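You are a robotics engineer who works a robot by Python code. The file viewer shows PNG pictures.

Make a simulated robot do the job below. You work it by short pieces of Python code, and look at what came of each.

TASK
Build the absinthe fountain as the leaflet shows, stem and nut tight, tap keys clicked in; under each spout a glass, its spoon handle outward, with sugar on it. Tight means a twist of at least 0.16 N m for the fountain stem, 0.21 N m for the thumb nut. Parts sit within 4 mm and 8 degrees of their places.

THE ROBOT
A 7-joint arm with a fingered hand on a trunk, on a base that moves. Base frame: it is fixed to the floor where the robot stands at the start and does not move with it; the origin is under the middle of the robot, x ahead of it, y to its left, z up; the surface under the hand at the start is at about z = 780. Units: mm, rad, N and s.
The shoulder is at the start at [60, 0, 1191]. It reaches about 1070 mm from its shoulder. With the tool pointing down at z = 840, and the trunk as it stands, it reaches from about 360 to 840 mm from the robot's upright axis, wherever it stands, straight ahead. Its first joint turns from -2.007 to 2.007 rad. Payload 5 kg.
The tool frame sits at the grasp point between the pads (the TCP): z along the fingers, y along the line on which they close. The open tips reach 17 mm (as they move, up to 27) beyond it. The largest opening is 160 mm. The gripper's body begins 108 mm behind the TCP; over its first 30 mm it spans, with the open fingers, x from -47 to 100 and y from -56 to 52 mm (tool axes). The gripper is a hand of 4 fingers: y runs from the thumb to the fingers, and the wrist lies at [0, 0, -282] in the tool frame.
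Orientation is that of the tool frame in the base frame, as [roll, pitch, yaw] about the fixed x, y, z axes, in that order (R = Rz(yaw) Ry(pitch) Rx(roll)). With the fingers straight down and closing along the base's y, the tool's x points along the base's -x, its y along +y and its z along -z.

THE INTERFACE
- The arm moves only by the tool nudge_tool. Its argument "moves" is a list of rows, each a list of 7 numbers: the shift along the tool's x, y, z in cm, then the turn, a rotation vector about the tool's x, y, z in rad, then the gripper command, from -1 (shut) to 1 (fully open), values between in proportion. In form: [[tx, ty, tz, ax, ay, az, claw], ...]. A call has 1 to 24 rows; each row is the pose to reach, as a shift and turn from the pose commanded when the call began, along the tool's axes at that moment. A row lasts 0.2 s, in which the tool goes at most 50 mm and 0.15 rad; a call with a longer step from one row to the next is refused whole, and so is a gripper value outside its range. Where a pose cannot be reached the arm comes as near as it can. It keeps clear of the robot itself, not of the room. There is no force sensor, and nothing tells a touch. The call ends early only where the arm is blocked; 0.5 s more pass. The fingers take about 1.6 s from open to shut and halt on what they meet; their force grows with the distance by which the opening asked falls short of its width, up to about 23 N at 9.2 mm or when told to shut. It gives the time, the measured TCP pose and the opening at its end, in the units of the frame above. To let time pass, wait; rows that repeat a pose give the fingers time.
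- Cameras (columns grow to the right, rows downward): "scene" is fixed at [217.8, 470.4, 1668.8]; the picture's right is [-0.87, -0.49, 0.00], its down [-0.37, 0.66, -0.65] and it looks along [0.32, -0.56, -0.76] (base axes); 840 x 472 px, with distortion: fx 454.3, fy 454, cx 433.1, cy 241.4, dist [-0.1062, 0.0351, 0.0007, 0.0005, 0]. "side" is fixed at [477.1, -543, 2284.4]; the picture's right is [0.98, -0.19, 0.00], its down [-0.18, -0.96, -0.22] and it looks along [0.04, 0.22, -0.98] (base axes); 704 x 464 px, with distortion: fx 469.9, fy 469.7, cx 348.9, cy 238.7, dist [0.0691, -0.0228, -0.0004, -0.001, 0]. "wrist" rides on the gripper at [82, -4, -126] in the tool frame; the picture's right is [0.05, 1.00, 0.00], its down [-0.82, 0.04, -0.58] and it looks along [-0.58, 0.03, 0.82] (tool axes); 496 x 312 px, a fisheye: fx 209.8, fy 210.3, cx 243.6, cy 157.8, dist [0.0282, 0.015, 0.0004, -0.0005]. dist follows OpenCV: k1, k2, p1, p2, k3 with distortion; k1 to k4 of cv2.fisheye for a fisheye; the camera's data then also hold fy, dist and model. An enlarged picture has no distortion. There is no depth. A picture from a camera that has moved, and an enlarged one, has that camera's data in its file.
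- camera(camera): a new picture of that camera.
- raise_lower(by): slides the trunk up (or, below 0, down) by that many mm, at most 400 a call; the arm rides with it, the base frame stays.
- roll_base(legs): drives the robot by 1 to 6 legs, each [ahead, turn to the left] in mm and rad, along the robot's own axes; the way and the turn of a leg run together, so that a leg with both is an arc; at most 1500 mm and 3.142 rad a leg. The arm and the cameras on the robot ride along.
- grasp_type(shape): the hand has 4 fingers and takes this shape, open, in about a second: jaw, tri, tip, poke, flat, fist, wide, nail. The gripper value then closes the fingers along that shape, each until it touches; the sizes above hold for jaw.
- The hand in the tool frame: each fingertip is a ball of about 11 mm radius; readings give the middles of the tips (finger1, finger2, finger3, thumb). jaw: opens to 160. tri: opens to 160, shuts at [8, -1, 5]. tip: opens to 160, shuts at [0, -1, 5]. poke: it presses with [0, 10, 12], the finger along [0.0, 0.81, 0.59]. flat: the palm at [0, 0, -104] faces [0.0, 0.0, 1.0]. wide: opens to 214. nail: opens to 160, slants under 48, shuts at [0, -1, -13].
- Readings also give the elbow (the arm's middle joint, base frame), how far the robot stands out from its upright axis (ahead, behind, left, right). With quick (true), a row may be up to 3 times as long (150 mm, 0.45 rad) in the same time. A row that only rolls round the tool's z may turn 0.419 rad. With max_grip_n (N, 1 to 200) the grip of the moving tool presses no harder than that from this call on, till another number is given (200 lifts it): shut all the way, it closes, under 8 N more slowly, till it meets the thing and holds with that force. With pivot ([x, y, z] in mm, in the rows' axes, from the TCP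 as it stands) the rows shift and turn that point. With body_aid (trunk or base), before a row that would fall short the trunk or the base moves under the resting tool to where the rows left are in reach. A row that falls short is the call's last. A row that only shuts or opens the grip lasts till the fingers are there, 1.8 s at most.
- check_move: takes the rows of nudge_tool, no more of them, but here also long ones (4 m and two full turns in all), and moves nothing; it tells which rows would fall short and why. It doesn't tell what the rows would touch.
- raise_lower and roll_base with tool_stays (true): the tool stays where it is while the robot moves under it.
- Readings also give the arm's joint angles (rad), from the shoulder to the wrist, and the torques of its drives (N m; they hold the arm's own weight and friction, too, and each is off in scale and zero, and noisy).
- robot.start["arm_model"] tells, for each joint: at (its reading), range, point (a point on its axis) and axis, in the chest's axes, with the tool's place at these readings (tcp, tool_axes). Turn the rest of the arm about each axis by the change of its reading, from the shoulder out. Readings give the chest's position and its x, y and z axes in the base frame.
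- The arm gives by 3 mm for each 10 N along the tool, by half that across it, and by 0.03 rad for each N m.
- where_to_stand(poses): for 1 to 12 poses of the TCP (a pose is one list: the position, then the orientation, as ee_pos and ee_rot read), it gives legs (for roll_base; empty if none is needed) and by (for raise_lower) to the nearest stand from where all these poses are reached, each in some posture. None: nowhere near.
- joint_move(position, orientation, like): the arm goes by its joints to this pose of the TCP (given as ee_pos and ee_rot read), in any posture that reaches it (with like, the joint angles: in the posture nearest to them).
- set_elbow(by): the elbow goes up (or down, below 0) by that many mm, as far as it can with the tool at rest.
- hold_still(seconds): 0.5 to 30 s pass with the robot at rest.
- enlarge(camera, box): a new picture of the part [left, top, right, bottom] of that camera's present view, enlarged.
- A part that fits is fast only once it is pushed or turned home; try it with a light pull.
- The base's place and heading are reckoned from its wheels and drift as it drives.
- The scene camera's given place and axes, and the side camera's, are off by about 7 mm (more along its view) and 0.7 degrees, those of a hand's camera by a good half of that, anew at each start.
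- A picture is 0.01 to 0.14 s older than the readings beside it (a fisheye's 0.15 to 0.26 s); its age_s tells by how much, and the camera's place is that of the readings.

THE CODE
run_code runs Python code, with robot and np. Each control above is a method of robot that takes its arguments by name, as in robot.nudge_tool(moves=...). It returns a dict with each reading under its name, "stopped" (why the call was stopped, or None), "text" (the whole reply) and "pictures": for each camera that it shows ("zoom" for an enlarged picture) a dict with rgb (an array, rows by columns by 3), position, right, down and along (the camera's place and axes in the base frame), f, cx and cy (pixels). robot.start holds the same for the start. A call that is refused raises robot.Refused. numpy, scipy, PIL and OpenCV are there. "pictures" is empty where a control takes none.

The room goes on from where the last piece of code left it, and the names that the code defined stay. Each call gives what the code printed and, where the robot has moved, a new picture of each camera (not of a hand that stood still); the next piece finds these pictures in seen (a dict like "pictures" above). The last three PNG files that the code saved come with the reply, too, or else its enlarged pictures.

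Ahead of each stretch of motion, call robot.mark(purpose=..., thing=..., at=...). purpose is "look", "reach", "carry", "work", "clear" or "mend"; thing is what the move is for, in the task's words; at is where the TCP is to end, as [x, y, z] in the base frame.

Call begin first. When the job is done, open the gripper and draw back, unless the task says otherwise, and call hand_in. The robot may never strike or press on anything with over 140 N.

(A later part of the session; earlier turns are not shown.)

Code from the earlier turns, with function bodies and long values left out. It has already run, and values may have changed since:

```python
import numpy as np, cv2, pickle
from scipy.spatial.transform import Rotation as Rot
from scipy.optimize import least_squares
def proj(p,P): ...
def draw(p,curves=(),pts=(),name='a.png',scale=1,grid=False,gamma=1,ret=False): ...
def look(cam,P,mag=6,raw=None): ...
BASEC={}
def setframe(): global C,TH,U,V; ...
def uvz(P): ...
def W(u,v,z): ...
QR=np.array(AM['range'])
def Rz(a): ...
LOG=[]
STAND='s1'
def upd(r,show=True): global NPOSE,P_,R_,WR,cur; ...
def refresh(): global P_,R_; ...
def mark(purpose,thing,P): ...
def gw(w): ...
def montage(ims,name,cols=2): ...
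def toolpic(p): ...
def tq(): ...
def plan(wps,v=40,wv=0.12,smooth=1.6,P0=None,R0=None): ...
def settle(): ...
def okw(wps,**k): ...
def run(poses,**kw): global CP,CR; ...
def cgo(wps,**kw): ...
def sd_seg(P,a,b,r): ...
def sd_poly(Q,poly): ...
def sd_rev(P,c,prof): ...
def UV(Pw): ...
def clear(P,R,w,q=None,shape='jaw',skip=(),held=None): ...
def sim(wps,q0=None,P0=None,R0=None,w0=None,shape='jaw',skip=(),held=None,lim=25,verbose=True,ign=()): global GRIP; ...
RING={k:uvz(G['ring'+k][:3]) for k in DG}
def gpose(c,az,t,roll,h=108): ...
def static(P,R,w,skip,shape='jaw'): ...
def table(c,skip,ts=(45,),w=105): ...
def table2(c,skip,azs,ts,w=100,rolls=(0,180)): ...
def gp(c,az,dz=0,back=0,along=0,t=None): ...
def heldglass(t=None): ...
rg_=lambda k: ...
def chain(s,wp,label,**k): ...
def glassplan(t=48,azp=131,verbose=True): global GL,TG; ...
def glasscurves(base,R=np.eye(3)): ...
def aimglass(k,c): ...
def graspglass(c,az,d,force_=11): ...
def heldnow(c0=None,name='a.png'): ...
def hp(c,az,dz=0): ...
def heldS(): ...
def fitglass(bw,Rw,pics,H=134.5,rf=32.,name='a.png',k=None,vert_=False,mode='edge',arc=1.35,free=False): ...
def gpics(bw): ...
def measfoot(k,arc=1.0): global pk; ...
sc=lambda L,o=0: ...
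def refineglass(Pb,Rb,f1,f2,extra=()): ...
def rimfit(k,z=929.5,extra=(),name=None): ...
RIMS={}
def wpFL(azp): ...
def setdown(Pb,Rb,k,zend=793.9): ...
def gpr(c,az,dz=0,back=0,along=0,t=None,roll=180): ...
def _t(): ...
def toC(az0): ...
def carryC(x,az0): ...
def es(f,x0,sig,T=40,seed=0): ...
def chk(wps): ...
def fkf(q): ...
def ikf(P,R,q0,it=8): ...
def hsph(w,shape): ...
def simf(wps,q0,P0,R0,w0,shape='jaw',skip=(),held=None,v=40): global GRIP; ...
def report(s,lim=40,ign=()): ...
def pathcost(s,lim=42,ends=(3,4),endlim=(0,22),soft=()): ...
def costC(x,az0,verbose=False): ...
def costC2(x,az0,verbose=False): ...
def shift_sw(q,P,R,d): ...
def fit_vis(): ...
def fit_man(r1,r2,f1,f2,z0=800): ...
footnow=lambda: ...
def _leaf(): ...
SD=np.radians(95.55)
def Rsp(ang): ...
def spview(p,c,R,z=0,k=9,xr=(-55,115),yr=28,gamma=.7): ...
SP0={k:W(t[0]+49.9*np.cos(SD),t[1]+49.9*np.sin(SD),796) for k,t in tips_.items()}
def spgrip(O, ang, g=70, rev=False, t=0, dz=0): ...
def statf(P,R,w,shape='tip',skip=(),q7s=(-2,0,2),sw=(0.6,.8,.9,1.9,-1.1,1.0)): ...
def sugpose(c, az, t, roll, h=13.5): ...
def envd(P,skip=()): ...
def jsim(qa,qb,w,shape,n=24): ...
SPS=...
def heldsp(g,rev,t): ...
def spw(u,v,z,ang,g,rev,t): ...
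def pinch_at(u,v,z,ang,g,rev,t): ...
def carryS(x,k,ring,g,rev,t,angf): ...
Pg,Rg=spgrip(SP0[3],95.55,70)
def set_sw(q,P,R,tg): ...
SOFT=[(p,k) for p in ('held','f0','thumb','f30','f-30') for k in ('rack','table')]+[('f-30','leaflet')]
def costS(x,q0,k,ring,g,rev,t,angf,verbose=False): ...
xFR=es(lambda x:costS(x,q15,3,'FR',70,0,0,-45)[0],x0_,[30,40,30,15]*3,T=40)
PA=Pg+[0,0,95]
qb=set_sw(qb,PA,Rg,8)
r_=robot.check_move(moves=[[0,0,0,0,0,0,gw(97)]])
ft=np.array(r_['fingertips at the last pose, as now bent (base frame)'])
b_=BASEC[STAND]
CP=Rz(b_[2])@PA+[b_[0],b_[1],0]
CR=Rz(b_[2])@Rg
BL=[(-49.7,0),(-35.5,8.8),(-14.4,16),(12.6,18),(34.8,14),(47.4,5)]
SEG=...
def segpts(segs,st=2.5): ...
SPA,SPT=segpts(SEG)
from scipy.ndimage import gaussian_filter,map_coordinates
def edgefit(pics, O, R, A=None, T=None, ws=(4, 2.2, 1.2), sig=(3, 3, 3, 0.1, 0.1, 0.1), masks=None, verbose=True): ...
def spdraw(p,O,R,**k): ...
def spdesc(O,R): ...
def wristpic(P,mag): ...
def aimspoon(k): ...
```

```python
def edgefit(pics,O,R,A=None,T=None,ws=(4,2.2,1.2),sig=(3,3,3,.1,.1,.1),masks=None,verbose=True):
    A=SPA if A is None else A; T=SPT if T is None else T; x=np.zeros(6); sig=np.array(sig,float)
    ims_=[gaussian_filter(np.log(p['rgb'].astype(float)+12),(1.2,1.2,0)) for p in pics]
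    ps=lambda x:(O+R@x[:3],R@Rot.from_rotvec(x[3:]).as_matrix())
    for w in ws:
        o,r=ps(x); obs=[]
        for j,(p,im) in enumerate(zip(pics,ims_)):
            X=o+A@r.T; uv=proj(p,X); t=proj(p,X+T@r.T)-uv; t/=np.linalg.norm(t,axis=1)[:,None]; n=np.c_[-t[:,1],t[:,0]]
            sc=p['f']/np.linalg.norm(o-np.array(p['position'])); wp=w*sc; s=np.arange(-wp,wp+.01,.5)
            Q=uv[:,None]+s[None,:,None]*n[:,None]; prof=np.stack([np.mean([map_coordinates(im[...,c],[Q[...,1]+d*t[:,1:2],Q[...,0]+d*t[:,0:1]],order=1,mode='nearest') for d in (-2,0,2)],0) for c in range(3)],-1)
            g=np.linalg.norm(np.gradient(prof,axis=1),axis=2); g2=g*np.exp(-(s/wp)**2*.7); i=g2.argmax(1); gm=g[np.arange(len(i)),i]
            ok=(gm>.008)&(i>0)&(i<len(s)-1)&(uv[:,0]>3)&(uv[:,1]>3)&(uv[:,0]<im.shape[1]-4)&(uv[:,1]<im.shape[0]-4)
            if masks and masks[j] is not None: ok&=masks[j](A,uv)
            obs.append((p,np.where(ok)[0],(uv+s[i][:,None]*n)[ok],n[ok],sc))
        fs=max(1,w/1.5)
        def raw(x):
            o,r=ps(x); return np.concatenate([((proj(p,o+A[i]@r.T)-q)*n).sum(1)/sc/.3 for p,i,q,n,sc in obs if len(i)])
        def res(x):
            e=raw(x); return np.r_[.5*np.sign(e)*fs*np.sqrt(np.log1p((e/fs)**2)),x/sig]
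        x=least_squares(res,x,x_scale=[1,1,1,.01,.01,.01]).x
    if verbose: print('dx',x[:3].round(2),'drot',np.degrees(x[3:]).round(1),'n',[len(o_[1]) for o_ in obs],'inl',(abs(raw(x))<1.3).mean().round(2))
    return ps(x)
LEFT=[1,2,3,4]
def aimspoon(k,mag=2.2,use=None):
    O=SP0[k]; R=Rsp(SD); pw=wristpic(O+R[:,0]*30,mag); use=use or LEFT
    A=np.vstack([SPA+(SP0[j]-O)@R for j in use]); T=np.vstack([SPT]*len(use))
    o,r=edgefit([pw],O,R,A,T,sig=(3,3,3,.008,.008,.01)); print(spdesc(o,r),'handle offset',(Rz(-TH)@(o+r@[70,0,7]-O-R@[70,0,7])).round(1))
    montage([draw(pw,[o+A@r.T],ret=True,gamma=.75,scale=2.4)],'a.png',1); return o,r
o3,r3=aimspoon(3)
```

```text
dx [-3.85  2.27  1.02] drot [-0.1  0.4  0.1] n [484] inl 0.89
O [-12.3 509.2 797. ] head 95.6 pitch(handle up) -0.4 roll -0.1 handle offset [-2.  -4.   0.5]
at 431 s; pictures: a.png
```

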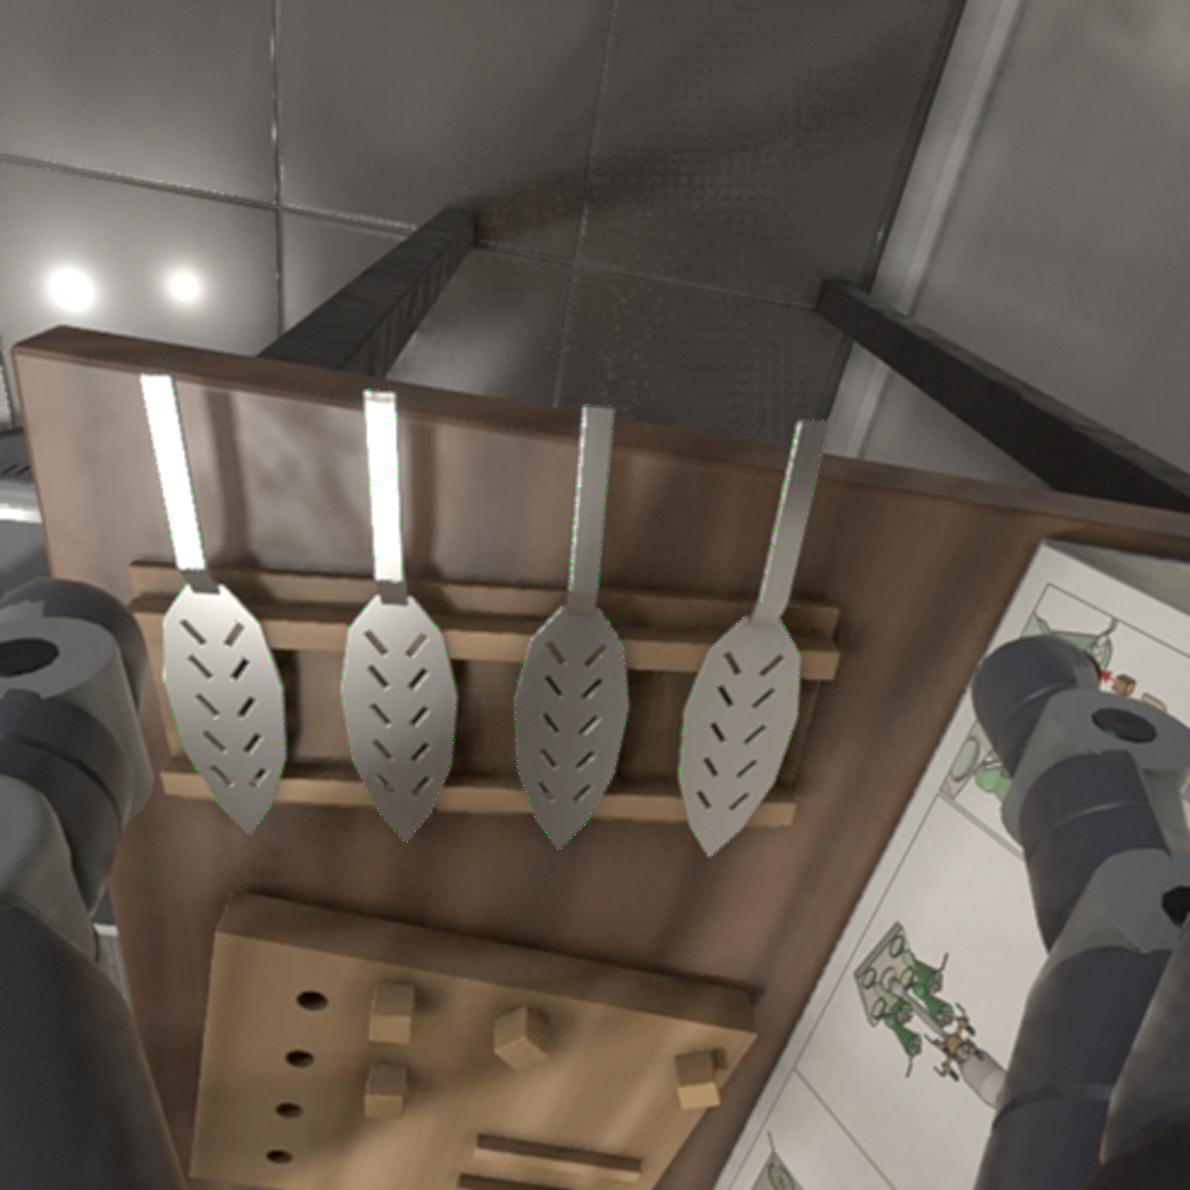

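```python
G_=68
OFFS=o3+r3@[70,0,7]-SP0[3]-Rsp(SD)@[70,0,7]
Pg,Rg=spgrip(SP0[3]+OFFS,95.55,G_)
cgo([(Pg+[0,0,30],Rg,28,14),(Pg,Rg,26,9)],alpha=.4); settle()
def handlecheck(k,g,name='a.png'):
    O=SP0[k]+OFFS; R=Rsp(SD); pw=wristpic(O+R[:,0]*40,2.2)
    o,r=edgefit([pw],O,R,sig=(2,2,1.5,.008,.008,.02),masks=[lambda A,uv:A[:,0]<107])
    h=R_.T@(o+r@[g,0,6.2]-P_); print('handle mid in tool',h.round(1),'tips',cur['fingertips'])
    ps=look('scene',SP0[k]+R[:,0]*g,9); pd=look('side',SP0[k]+R[:,0]*g,10)
    montage([spdraw(pw,o,r,scale=1.6),spdraw(ps,SP0[k],R),spdraw(pd,SP0[k],R)],name,2); return h
h_=handlecheck(3,G_)
```

```text
t 433.6 stop None uvz [-17.6 576.9 806.8] ori z=[-0.003  0.001 -1.   ] ydir=5.6 yz=-0.003 w 29.9 
  q [-1.215, 1.155, 0.175, 1.129, -0.48, 1.023, 0.712] tau [-1.66, -33.2, 0.04, -11.91, -0.13, -0.3, -0.1]
  cmd [-18.  577.  807.7] err [ 0.4 -0.2 -0.9] [0.001 0.003 0.   ] rows 13 tips [0.1, 22.4, 6.5] [0.2, -27.3, 3.8]
dx [ 1.09 -0.71  1.82] drot [-0.1 -0.1  0. ] n [119] inl 0.91
handle mid in tool [ 1.2 -0.7  2.4] tips [[29.0, 121.6, -12.6], [0.1, 22.4, 6.5], [-30.4, 121.7, -12.5], [0.1, -25.5, 4.6]]
at 434 s; pictures: scene, wrist, side, a.png
```

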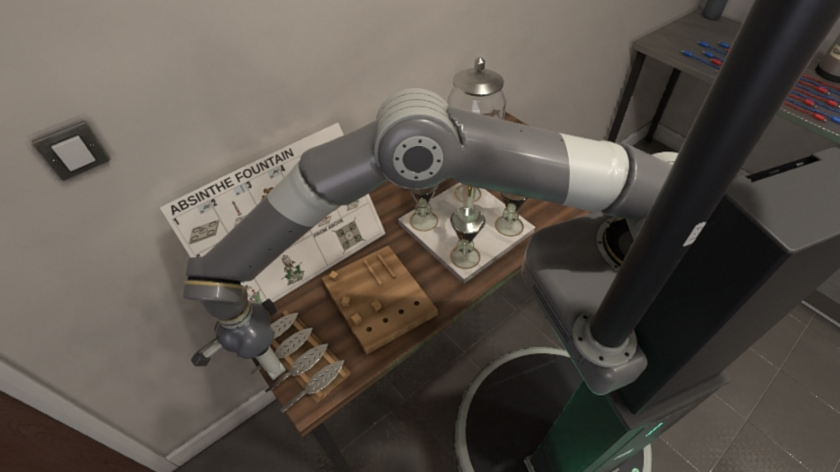

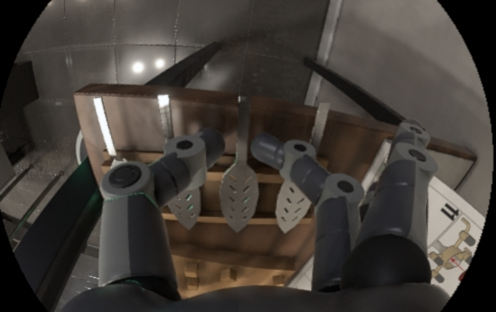

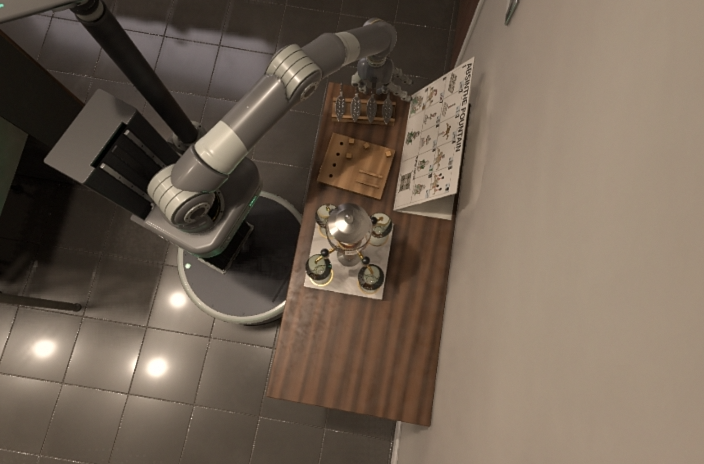

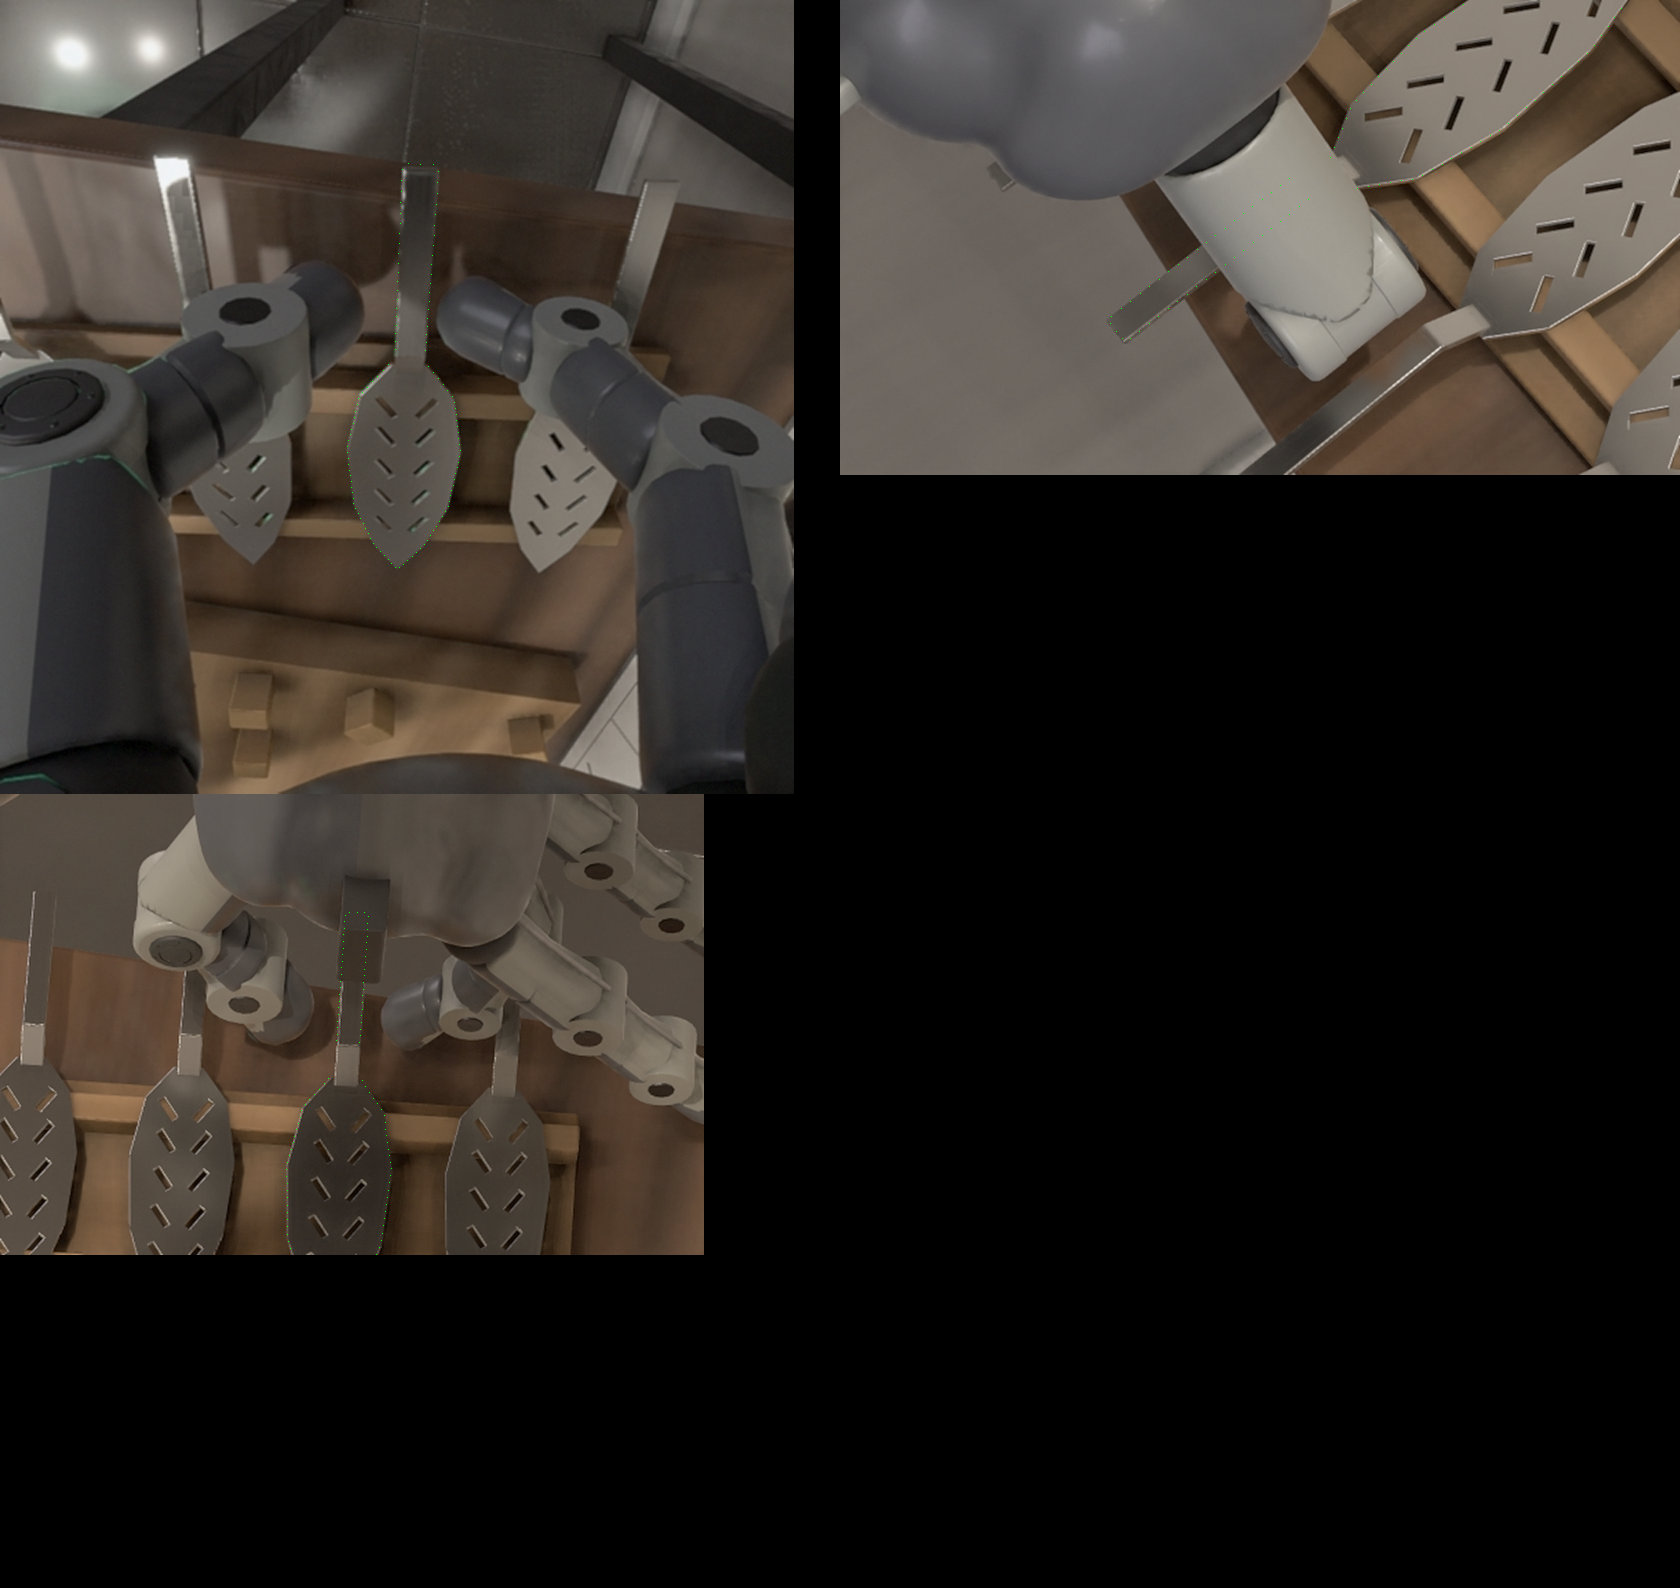

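```python
run([(CP,CR,-1)],alpha=0,max_grip_n=16); print(cur['fingertips'])
mark('carry','spoon',spgrip(W(*RING['FR'][:2],931),-45,G_)[0])
cgo([(CP+[0,0,30],CR,None,9)]); settle()
def heldspoon(O,R,name='a.png',cams=('scene','side'),ws=(7,4,2,1.2),sig=(4,4,4,.15,.15,.1),wr=True):
    c=O+R[:,0]*28; pics=[look(cm,c,7 if cm=='scene' else 9) for cm in cams]; pw=wristpic(c,2.2)
    o,r=edgefit(pics,O,R,ws=ws,sig=sig); print('fixed:',spdesc(o,r)); o2,r2=edgefit([pw],o,r,ws=ws,sig=sig); print('wrist:',spdesc(o2,r2))
    montage([spdraw(pw,o2,r2,scale=1.6)]+[spdraw(p,o,r) for p in pics],name,2); return o,r,o2,r2
hs_=heldspoon(SP0[3]+[0,0,30],Rsp(SD))
```

```text
t 435.8 stop None uvz [-17.7 577.  806.9] ori z=[-0.003  0.001 -1.   ] ydir=5.6 yz=-0.003 w 4.8 
  q [-1.215, 1.155, 0.176, 1.129, -0.48, 1.023, 0.712] tau [-1.57, -32.37, -0.49, -11.91, -0.18, -0.12, -0.2]
  cmd [-17.8 577.  807.4] err [ 0.2 -0.  -0.5] [0.    0.002 0.   ] rows 1 tips [0.2, 10.9, 6.4] [-0.1, -13.6, 2.7]
[[29.1, 109.2, -3.5], [0.2, 10.9, 6.4], [-29.9, 108.5, -2.0], [-0.1, -13.6, 2.7]]
t 437.4 stop None uvz [-17.9 577.1 836. ] ori z=[-0.003  0.003 -1.   ] ydir=5.6 yz=-0.003 w 4.8 
  q [-1.213, 1.101, 0.176, 1.154, -0.48, 1.056, 0.7] tau [-1.38, -33.06, 0.29, -12.23, -0.29, -0.09, -0.21]
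  cmd [-17.8 577.  837.4] err [-0.1  0.1 -1.4] [0.002 0.002 0.   ] rows 6 tips [0.2, 10.9, 6.4] [-0.1, -13.6, 2.7]
dx [ 0.03  0.32 -5.67] drot [-1.8 -5.2 -0.6] n [98, 107] inl 0.86
fixed: O [-10.7 513.3 820.3] head 95.1 pitch(handle up) 5.2 roll -1.7
dx [-0.2   1.98  3.71] drot [ 2.7  0.2 -0.1] n [120] inl 0.88
wrist: O [-12.8 512.6 823.9] head 95.0 pitch(handle up) 5.0 roll 1.0
at 438 s; pictures: scene, wrist, side, a.png
```

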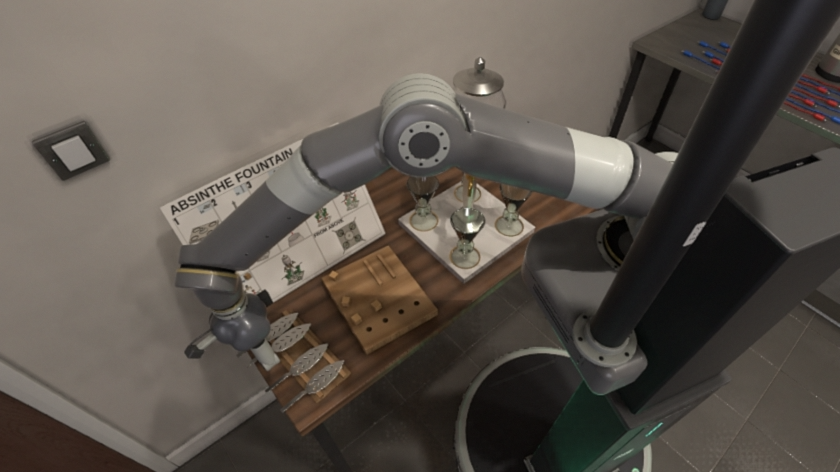

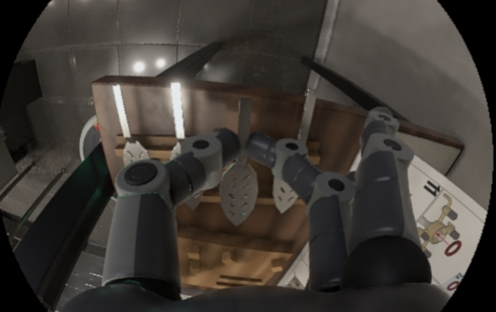

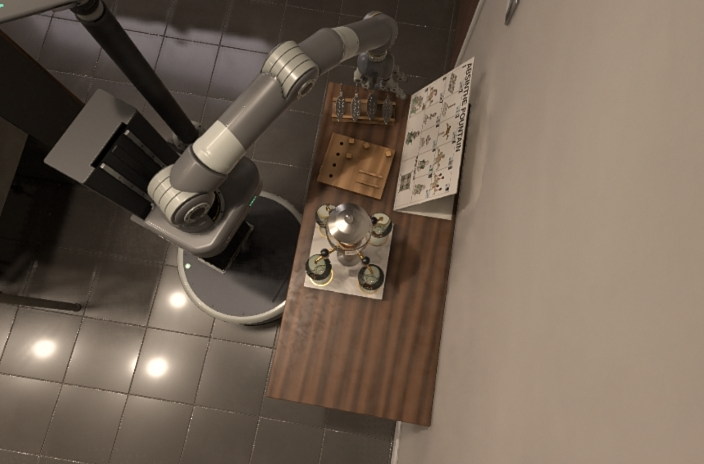

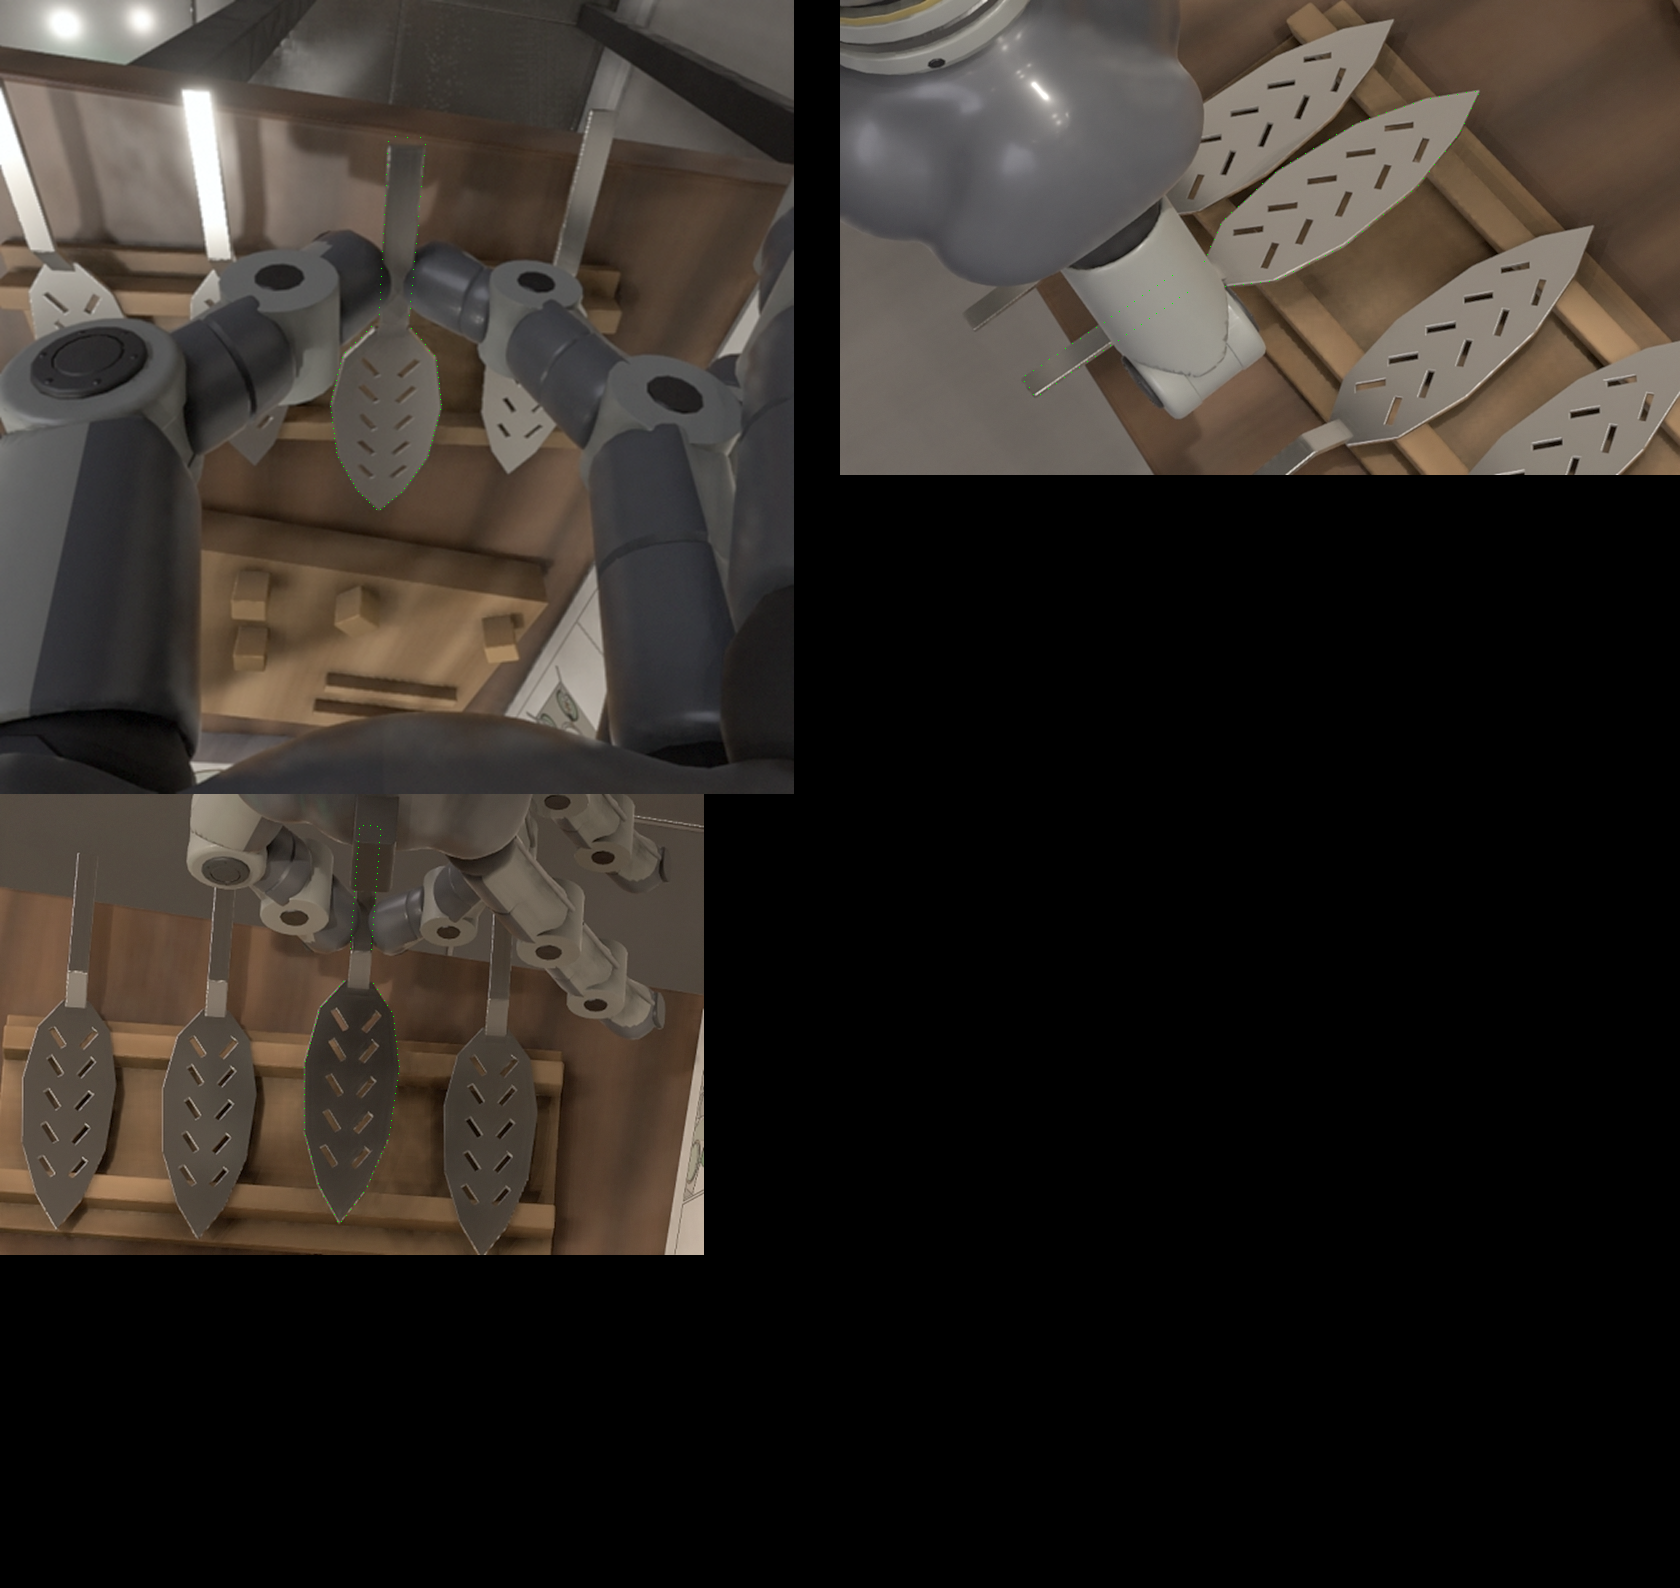

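```python
upd(robot.hold_still(seconds=1.0))
hs_=heldspoon(hs_[0],hs_[1],ws=(4,2,1.2))
```

```text
t 438.9 stop None uvz [-17.9 577.1 836.1] ori z=[-0.003  0.003 -1.   ] ydir=5.6 yz=-0.003 w 4.8 
  q [-1.213, 1.101, 0.176, 1.154, -0.48, 1.056, 0.698] tau [-2.16, -32.8, -0.11, -12.03, -0.27, -0.17, -0.07]
dx [ 0.12 -0.08 -0.25] drot [-0.2  0.   0. ] n [98, 107] inl 0.83
fixed: O [-10.7 513.4 820.1] head 95.1 pitch(handle up) 5.1 roll -1.9
dx [-0.33  1.92  3.93] drot [ 2.9  0.2 -0. ] n [120] inl 0.88
wrist: O [-12.7 512.6 823.9] head 95.0 pitch(handle up) 4.9 roll 1.0
at 439 s; pictures: scene, wrist, side, a.png
```

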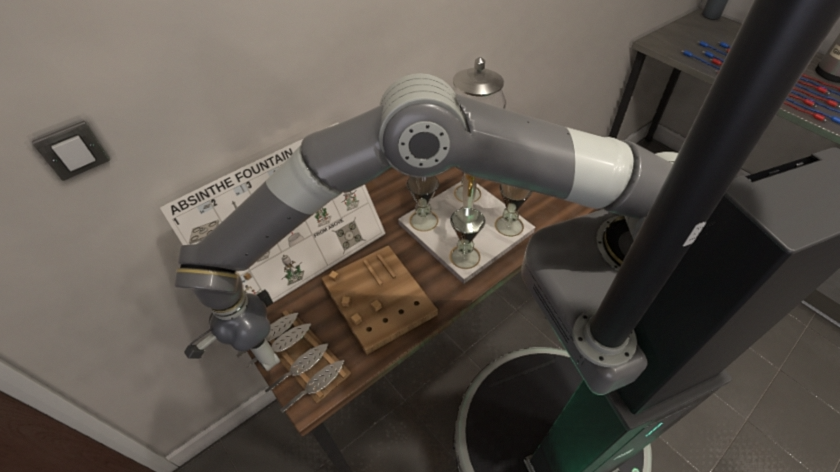

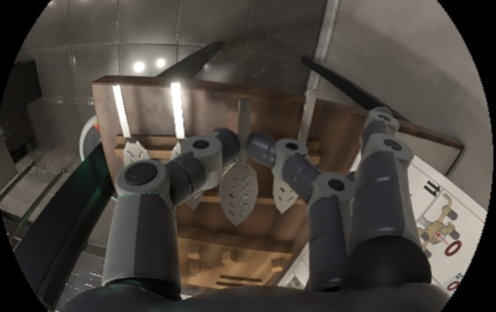

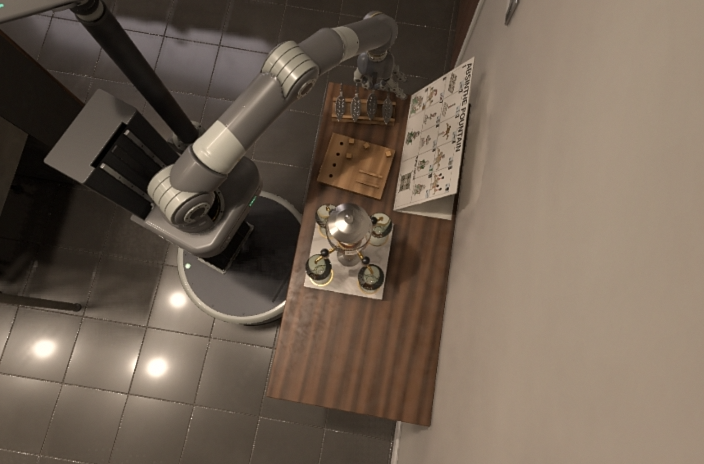

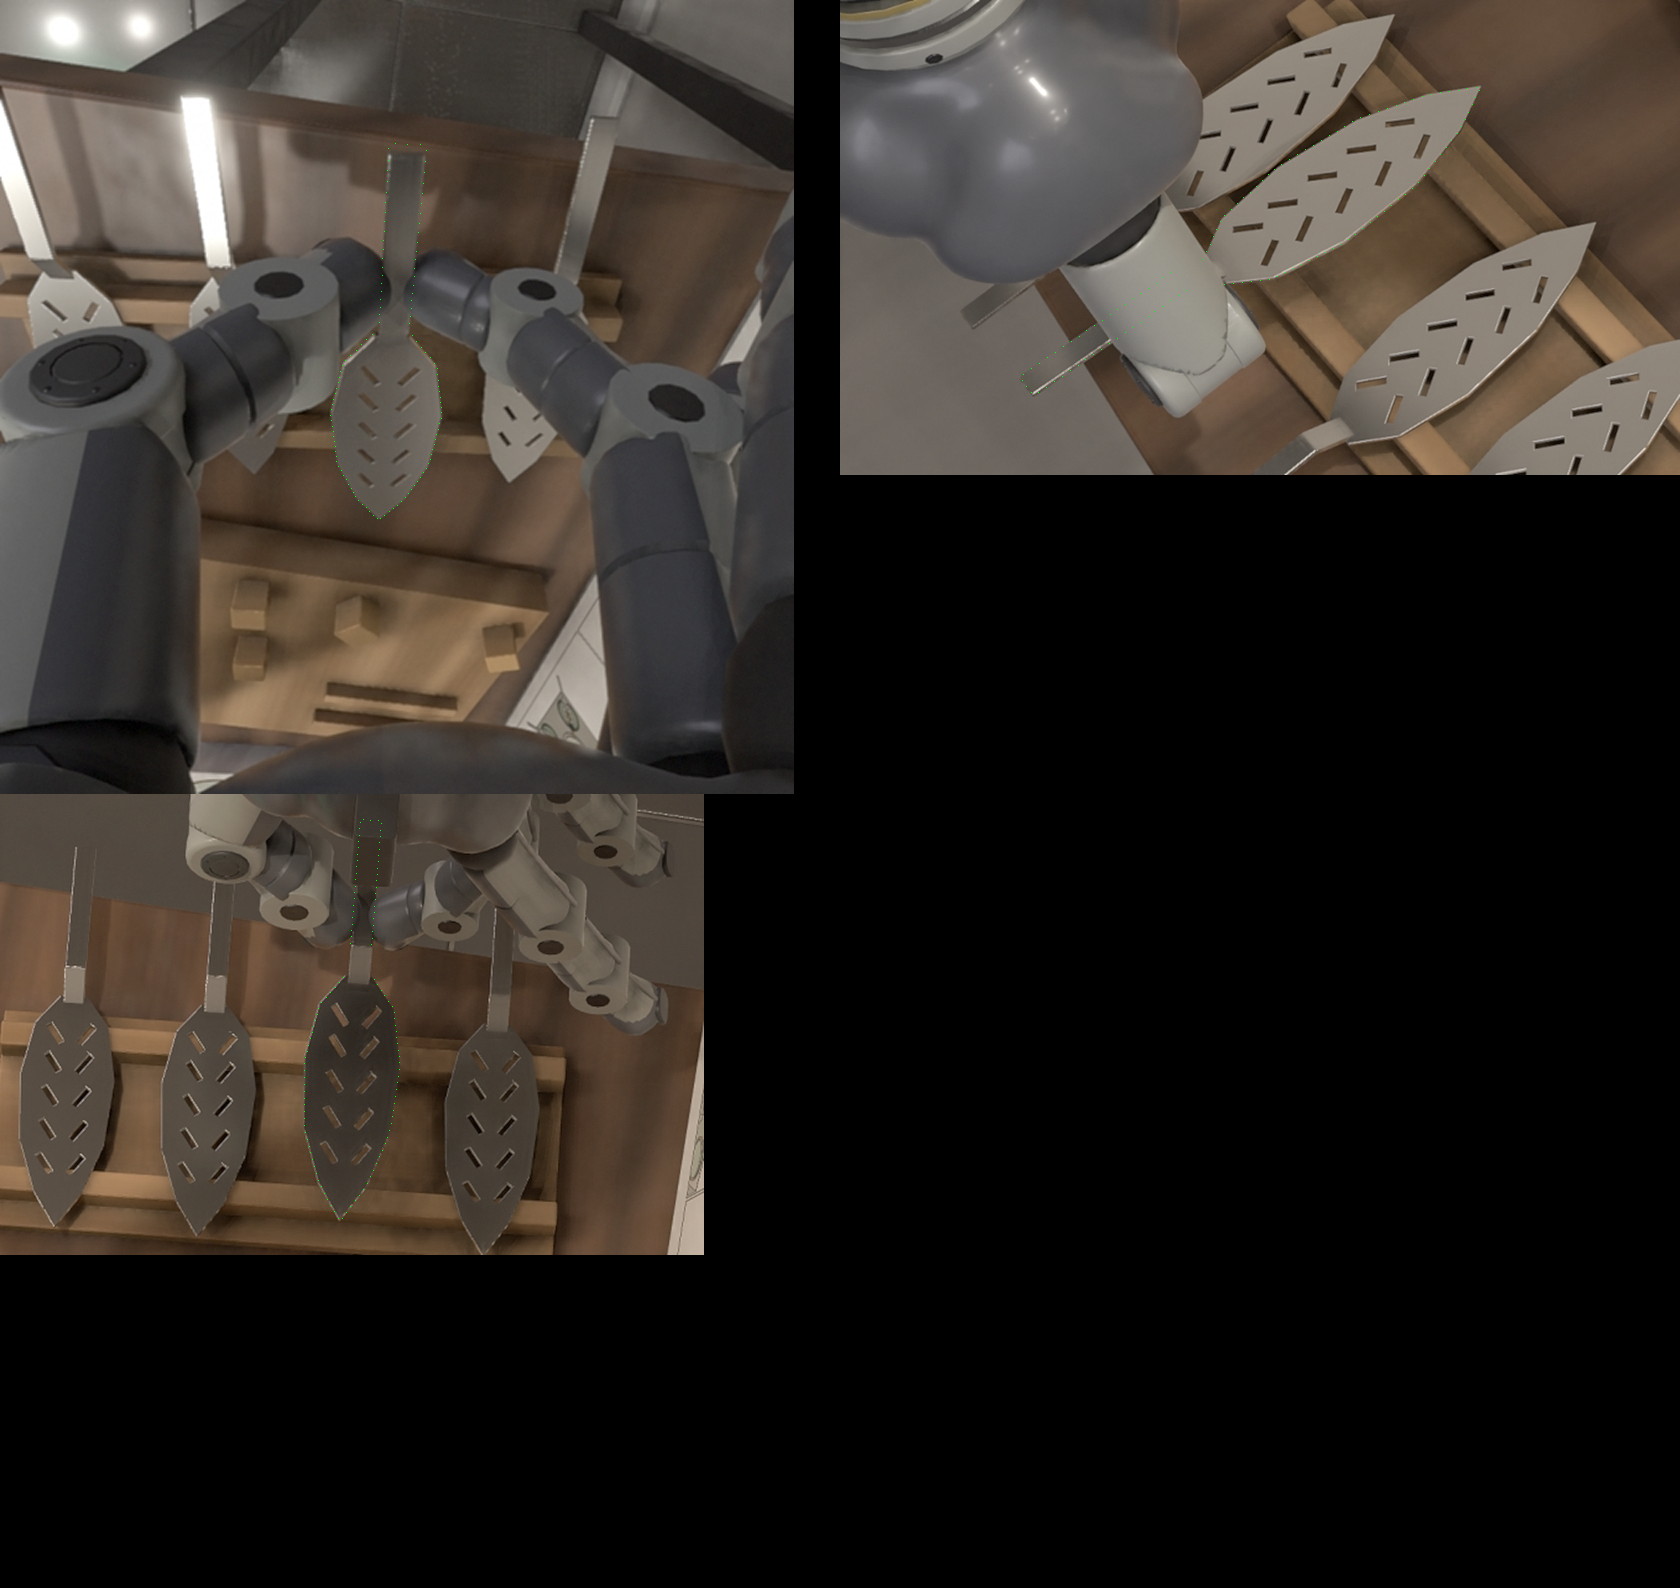

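```python
sO=R_.T@(hs_[0]+OFFS-P_); sR=R_.T@hs_[1]; print(sO.round(1))
def shp(O,ang):
    R=Rsp(np.radians(ang))@sR.T; return O-R@sO,R
def shpin(u,v,z,ang,g):
    return shp(W(u,v,z)-Rsp(np.radians(ang))[:,0]*g,ang)
heldsp2=lambda:np.c_[sO+SPS[:,:3]@sR.T,SPS[:,3]]
def sptarget(k):
    c=(uvz(RIMS[k])[:2]+RING[k][:2])/2; return W(c[0],c[1],931.0)
def carryS2(x,ring,g,angf,dz=20):
    return [(CP+[0,0,25],CR,None,20)]+[(*shpin(*x[4*i:4*i+4],g),None) for i in range(len(x)//4)]+[(*shp(sptarget(ring)+[0,0,dz],angf),None,25)]
def costS2(x,ring,g,angf,verbose=False,q4m=.15):
    s=simf(carryS2(x,ring,g,angf),cur['joint angles'],CP,CR,8,shape='tip',held=heldsp2())
    if verbose: report(s,45,ign=SOFT)
    s2=dict(s); q=s['qs']; mm=np.minimum(q-QR[:,0],QR[:,1]-q); mm[:,3]+=q4m; s2['marg']=mm.min(1)
    return pathcost(s2,lim=42,ends=(2,3),endlim=(-50,12),soft=SOFT+[('held',ring)])+50*max(0,.25-q[:,1].min())+40*max(0,.3-abs(q[:,5]).min()),s
xFR=es(lambda x:costS2(x,'FR',G_,-45)[0],xFR,[15,25,20,8]*3,T=25); c_,s_=costS2(xFR,'FR',G_,-45,True)
w_=carryS2(xFR,'FR',G_,-45); print(okw(w_))
```

```text
[-67.9  -1.3  15.3]
evals 433 cost 35.7 [ 122.  177. 1199.   17.  180.   -3. 1165.  -37.  178. -114.  983.  -63.]
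rows 32 err 0.2 marg 0.73 q [-0.35  0.65 -0.39  1.72  0.1   1.07  1.5 ] sw -13 dqmax 0.12 [(19, 31, 'held/FR'), (28, 31, 'f0/FR'), (29, 31, 'thumb/FR'), (36, 29, 'held/tapFR'), (41, 0, 'f30/leaflet'), (42, 27, 'f-30/tapFR'), (43, 19, 'f-30/stem'), (43, 21, 'held/stem'), (43, 22, 'cam/wall'), (44, 25, 'held/tapFL')]
(True, 'every row is in reach')
at 439 s; pictures: scene, wrist, side
```

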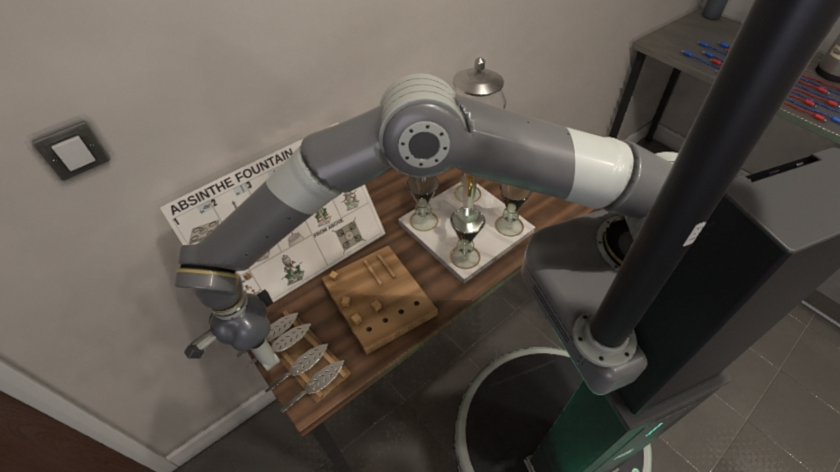

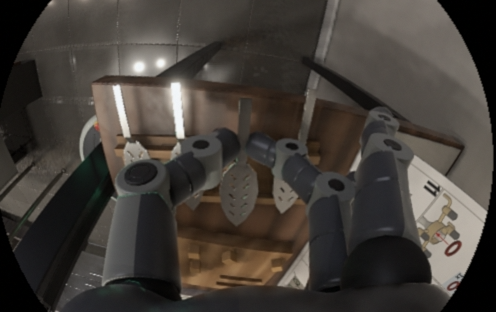

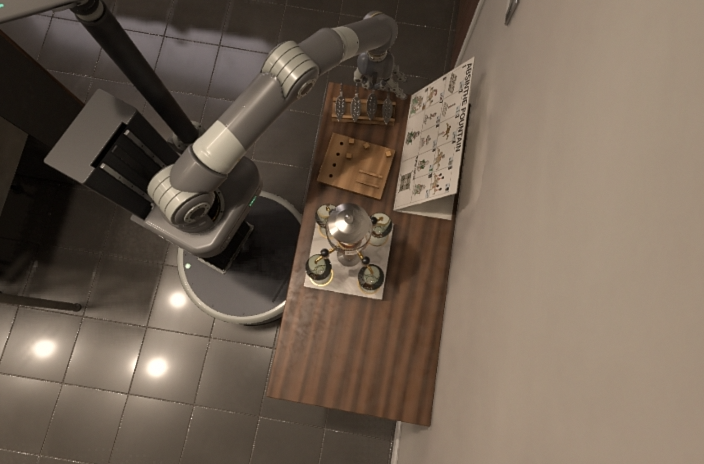

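```python
def inhand(ws=(6,3,1.5),sig=(2,2,2,.1,.15,.1)):
    O,R=P_+R_@sO,R_@sR; pw=wristpic(O+R[:,0]*28,2.2)
    g=np.array([G_,0,6.2]); o,r=edgefit([pw],O+R@g,R,SPA-g,SPT,ws=ws,sig=sig,verbose=False)
    return np.degrees(Rot.from_matrix(R.T@r).as_rotvec()),R.T@(o-O-R@g)
ih0=inhand(); print(ih0)
def carry2(w,s,cut):
    ps=plan(w,40,.135,2.2,CP,CR); run(ps[:cut],alpha=0); ih=inhand(); print('pred',s['qs'][cut].round(2),'in hand',ih[0].round(1),ih[1].round(1))
    if abs(np.array(cur['joint angles'])-s['qs'][cut]).max()<.3 and abs(ih[0]-ih0[0]).max()<5 and cur['width']>3 and not cur['stopped']:
        run(ps[cut:]); settle(); return True
    return False
if carry2(w_,s_,16):
    hs_=heldspoon(P_+R_@sO,R_@sR)
```

```text
(array([ 2.456,  0.459, -0.145]), array([ 1.013, -0.759,  0.782]))
t 442.6 stop None uvz [ 120.3  182.1 1201.8] ori z=[-0.089  0.011 -0.996] ydir=-72.4 yz=-0.037 w 4.9 
  q [-0.759, 0.41, -0.162, 1.386, -0.431, 1.724, 0.986] tau [-1.54, -22.61, -2.94, -13.45, -0.33, 0.09, -0.1]
  cmd [ 121.5  180.1 1201.9] err [-1.2  1.9 -0.1] [ 0.    -0.003 -0.002] rows 16 tips [0.2, 10.9, 6.4] [-0.1, -13.6, 2.7]
pred [-0.75  0.41 -0.16  1.38 -0.43  1.73  0.98] in hand [ 1.3 -0.8 -0.2] [ 0.8 -0.6  0.9]
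t 446.0 stop None uvz [ 125.4 -129.2  960.2] ori z=[-0.036  0.082 -0.996] ydir=-134.3 yz=-0.033 w 5.4 
  q [-0.353, 0.649, -0.389, 1.721, 0.099, 1.061, 1.496] tau [-2.55, -24.29, -5.72, -11.15, -0.25, 0.11, -0.13]
  cmd [ 126.7 -128.4  960.3] err [-1.3 -0.9 -0.1] [-0.005  0.     0.003] rows 16 tips [0.2, 10.9, 6.4] [-0.1, -13.6, 2.7]
dx [1.8  1.04 1.8 ] drot [ 8.3  0.  -3.4] n [102, 0] inl 0.51
fixed: O [ 79.6 -80.3 952.8] head -48.5 pitch(handle up) -0.1 roll 8.2
dx [ 1.21 -0.03 -2.36] drot [-17.9  -0.6  -3.5] n [111] inl 0.61
wrist: O [ 80.6 -80.9 950.5] head -52.0 pitch(handle up) 0.5 roll -9.7
at 447 s; pictures: scene, wrist, side, a.png
```

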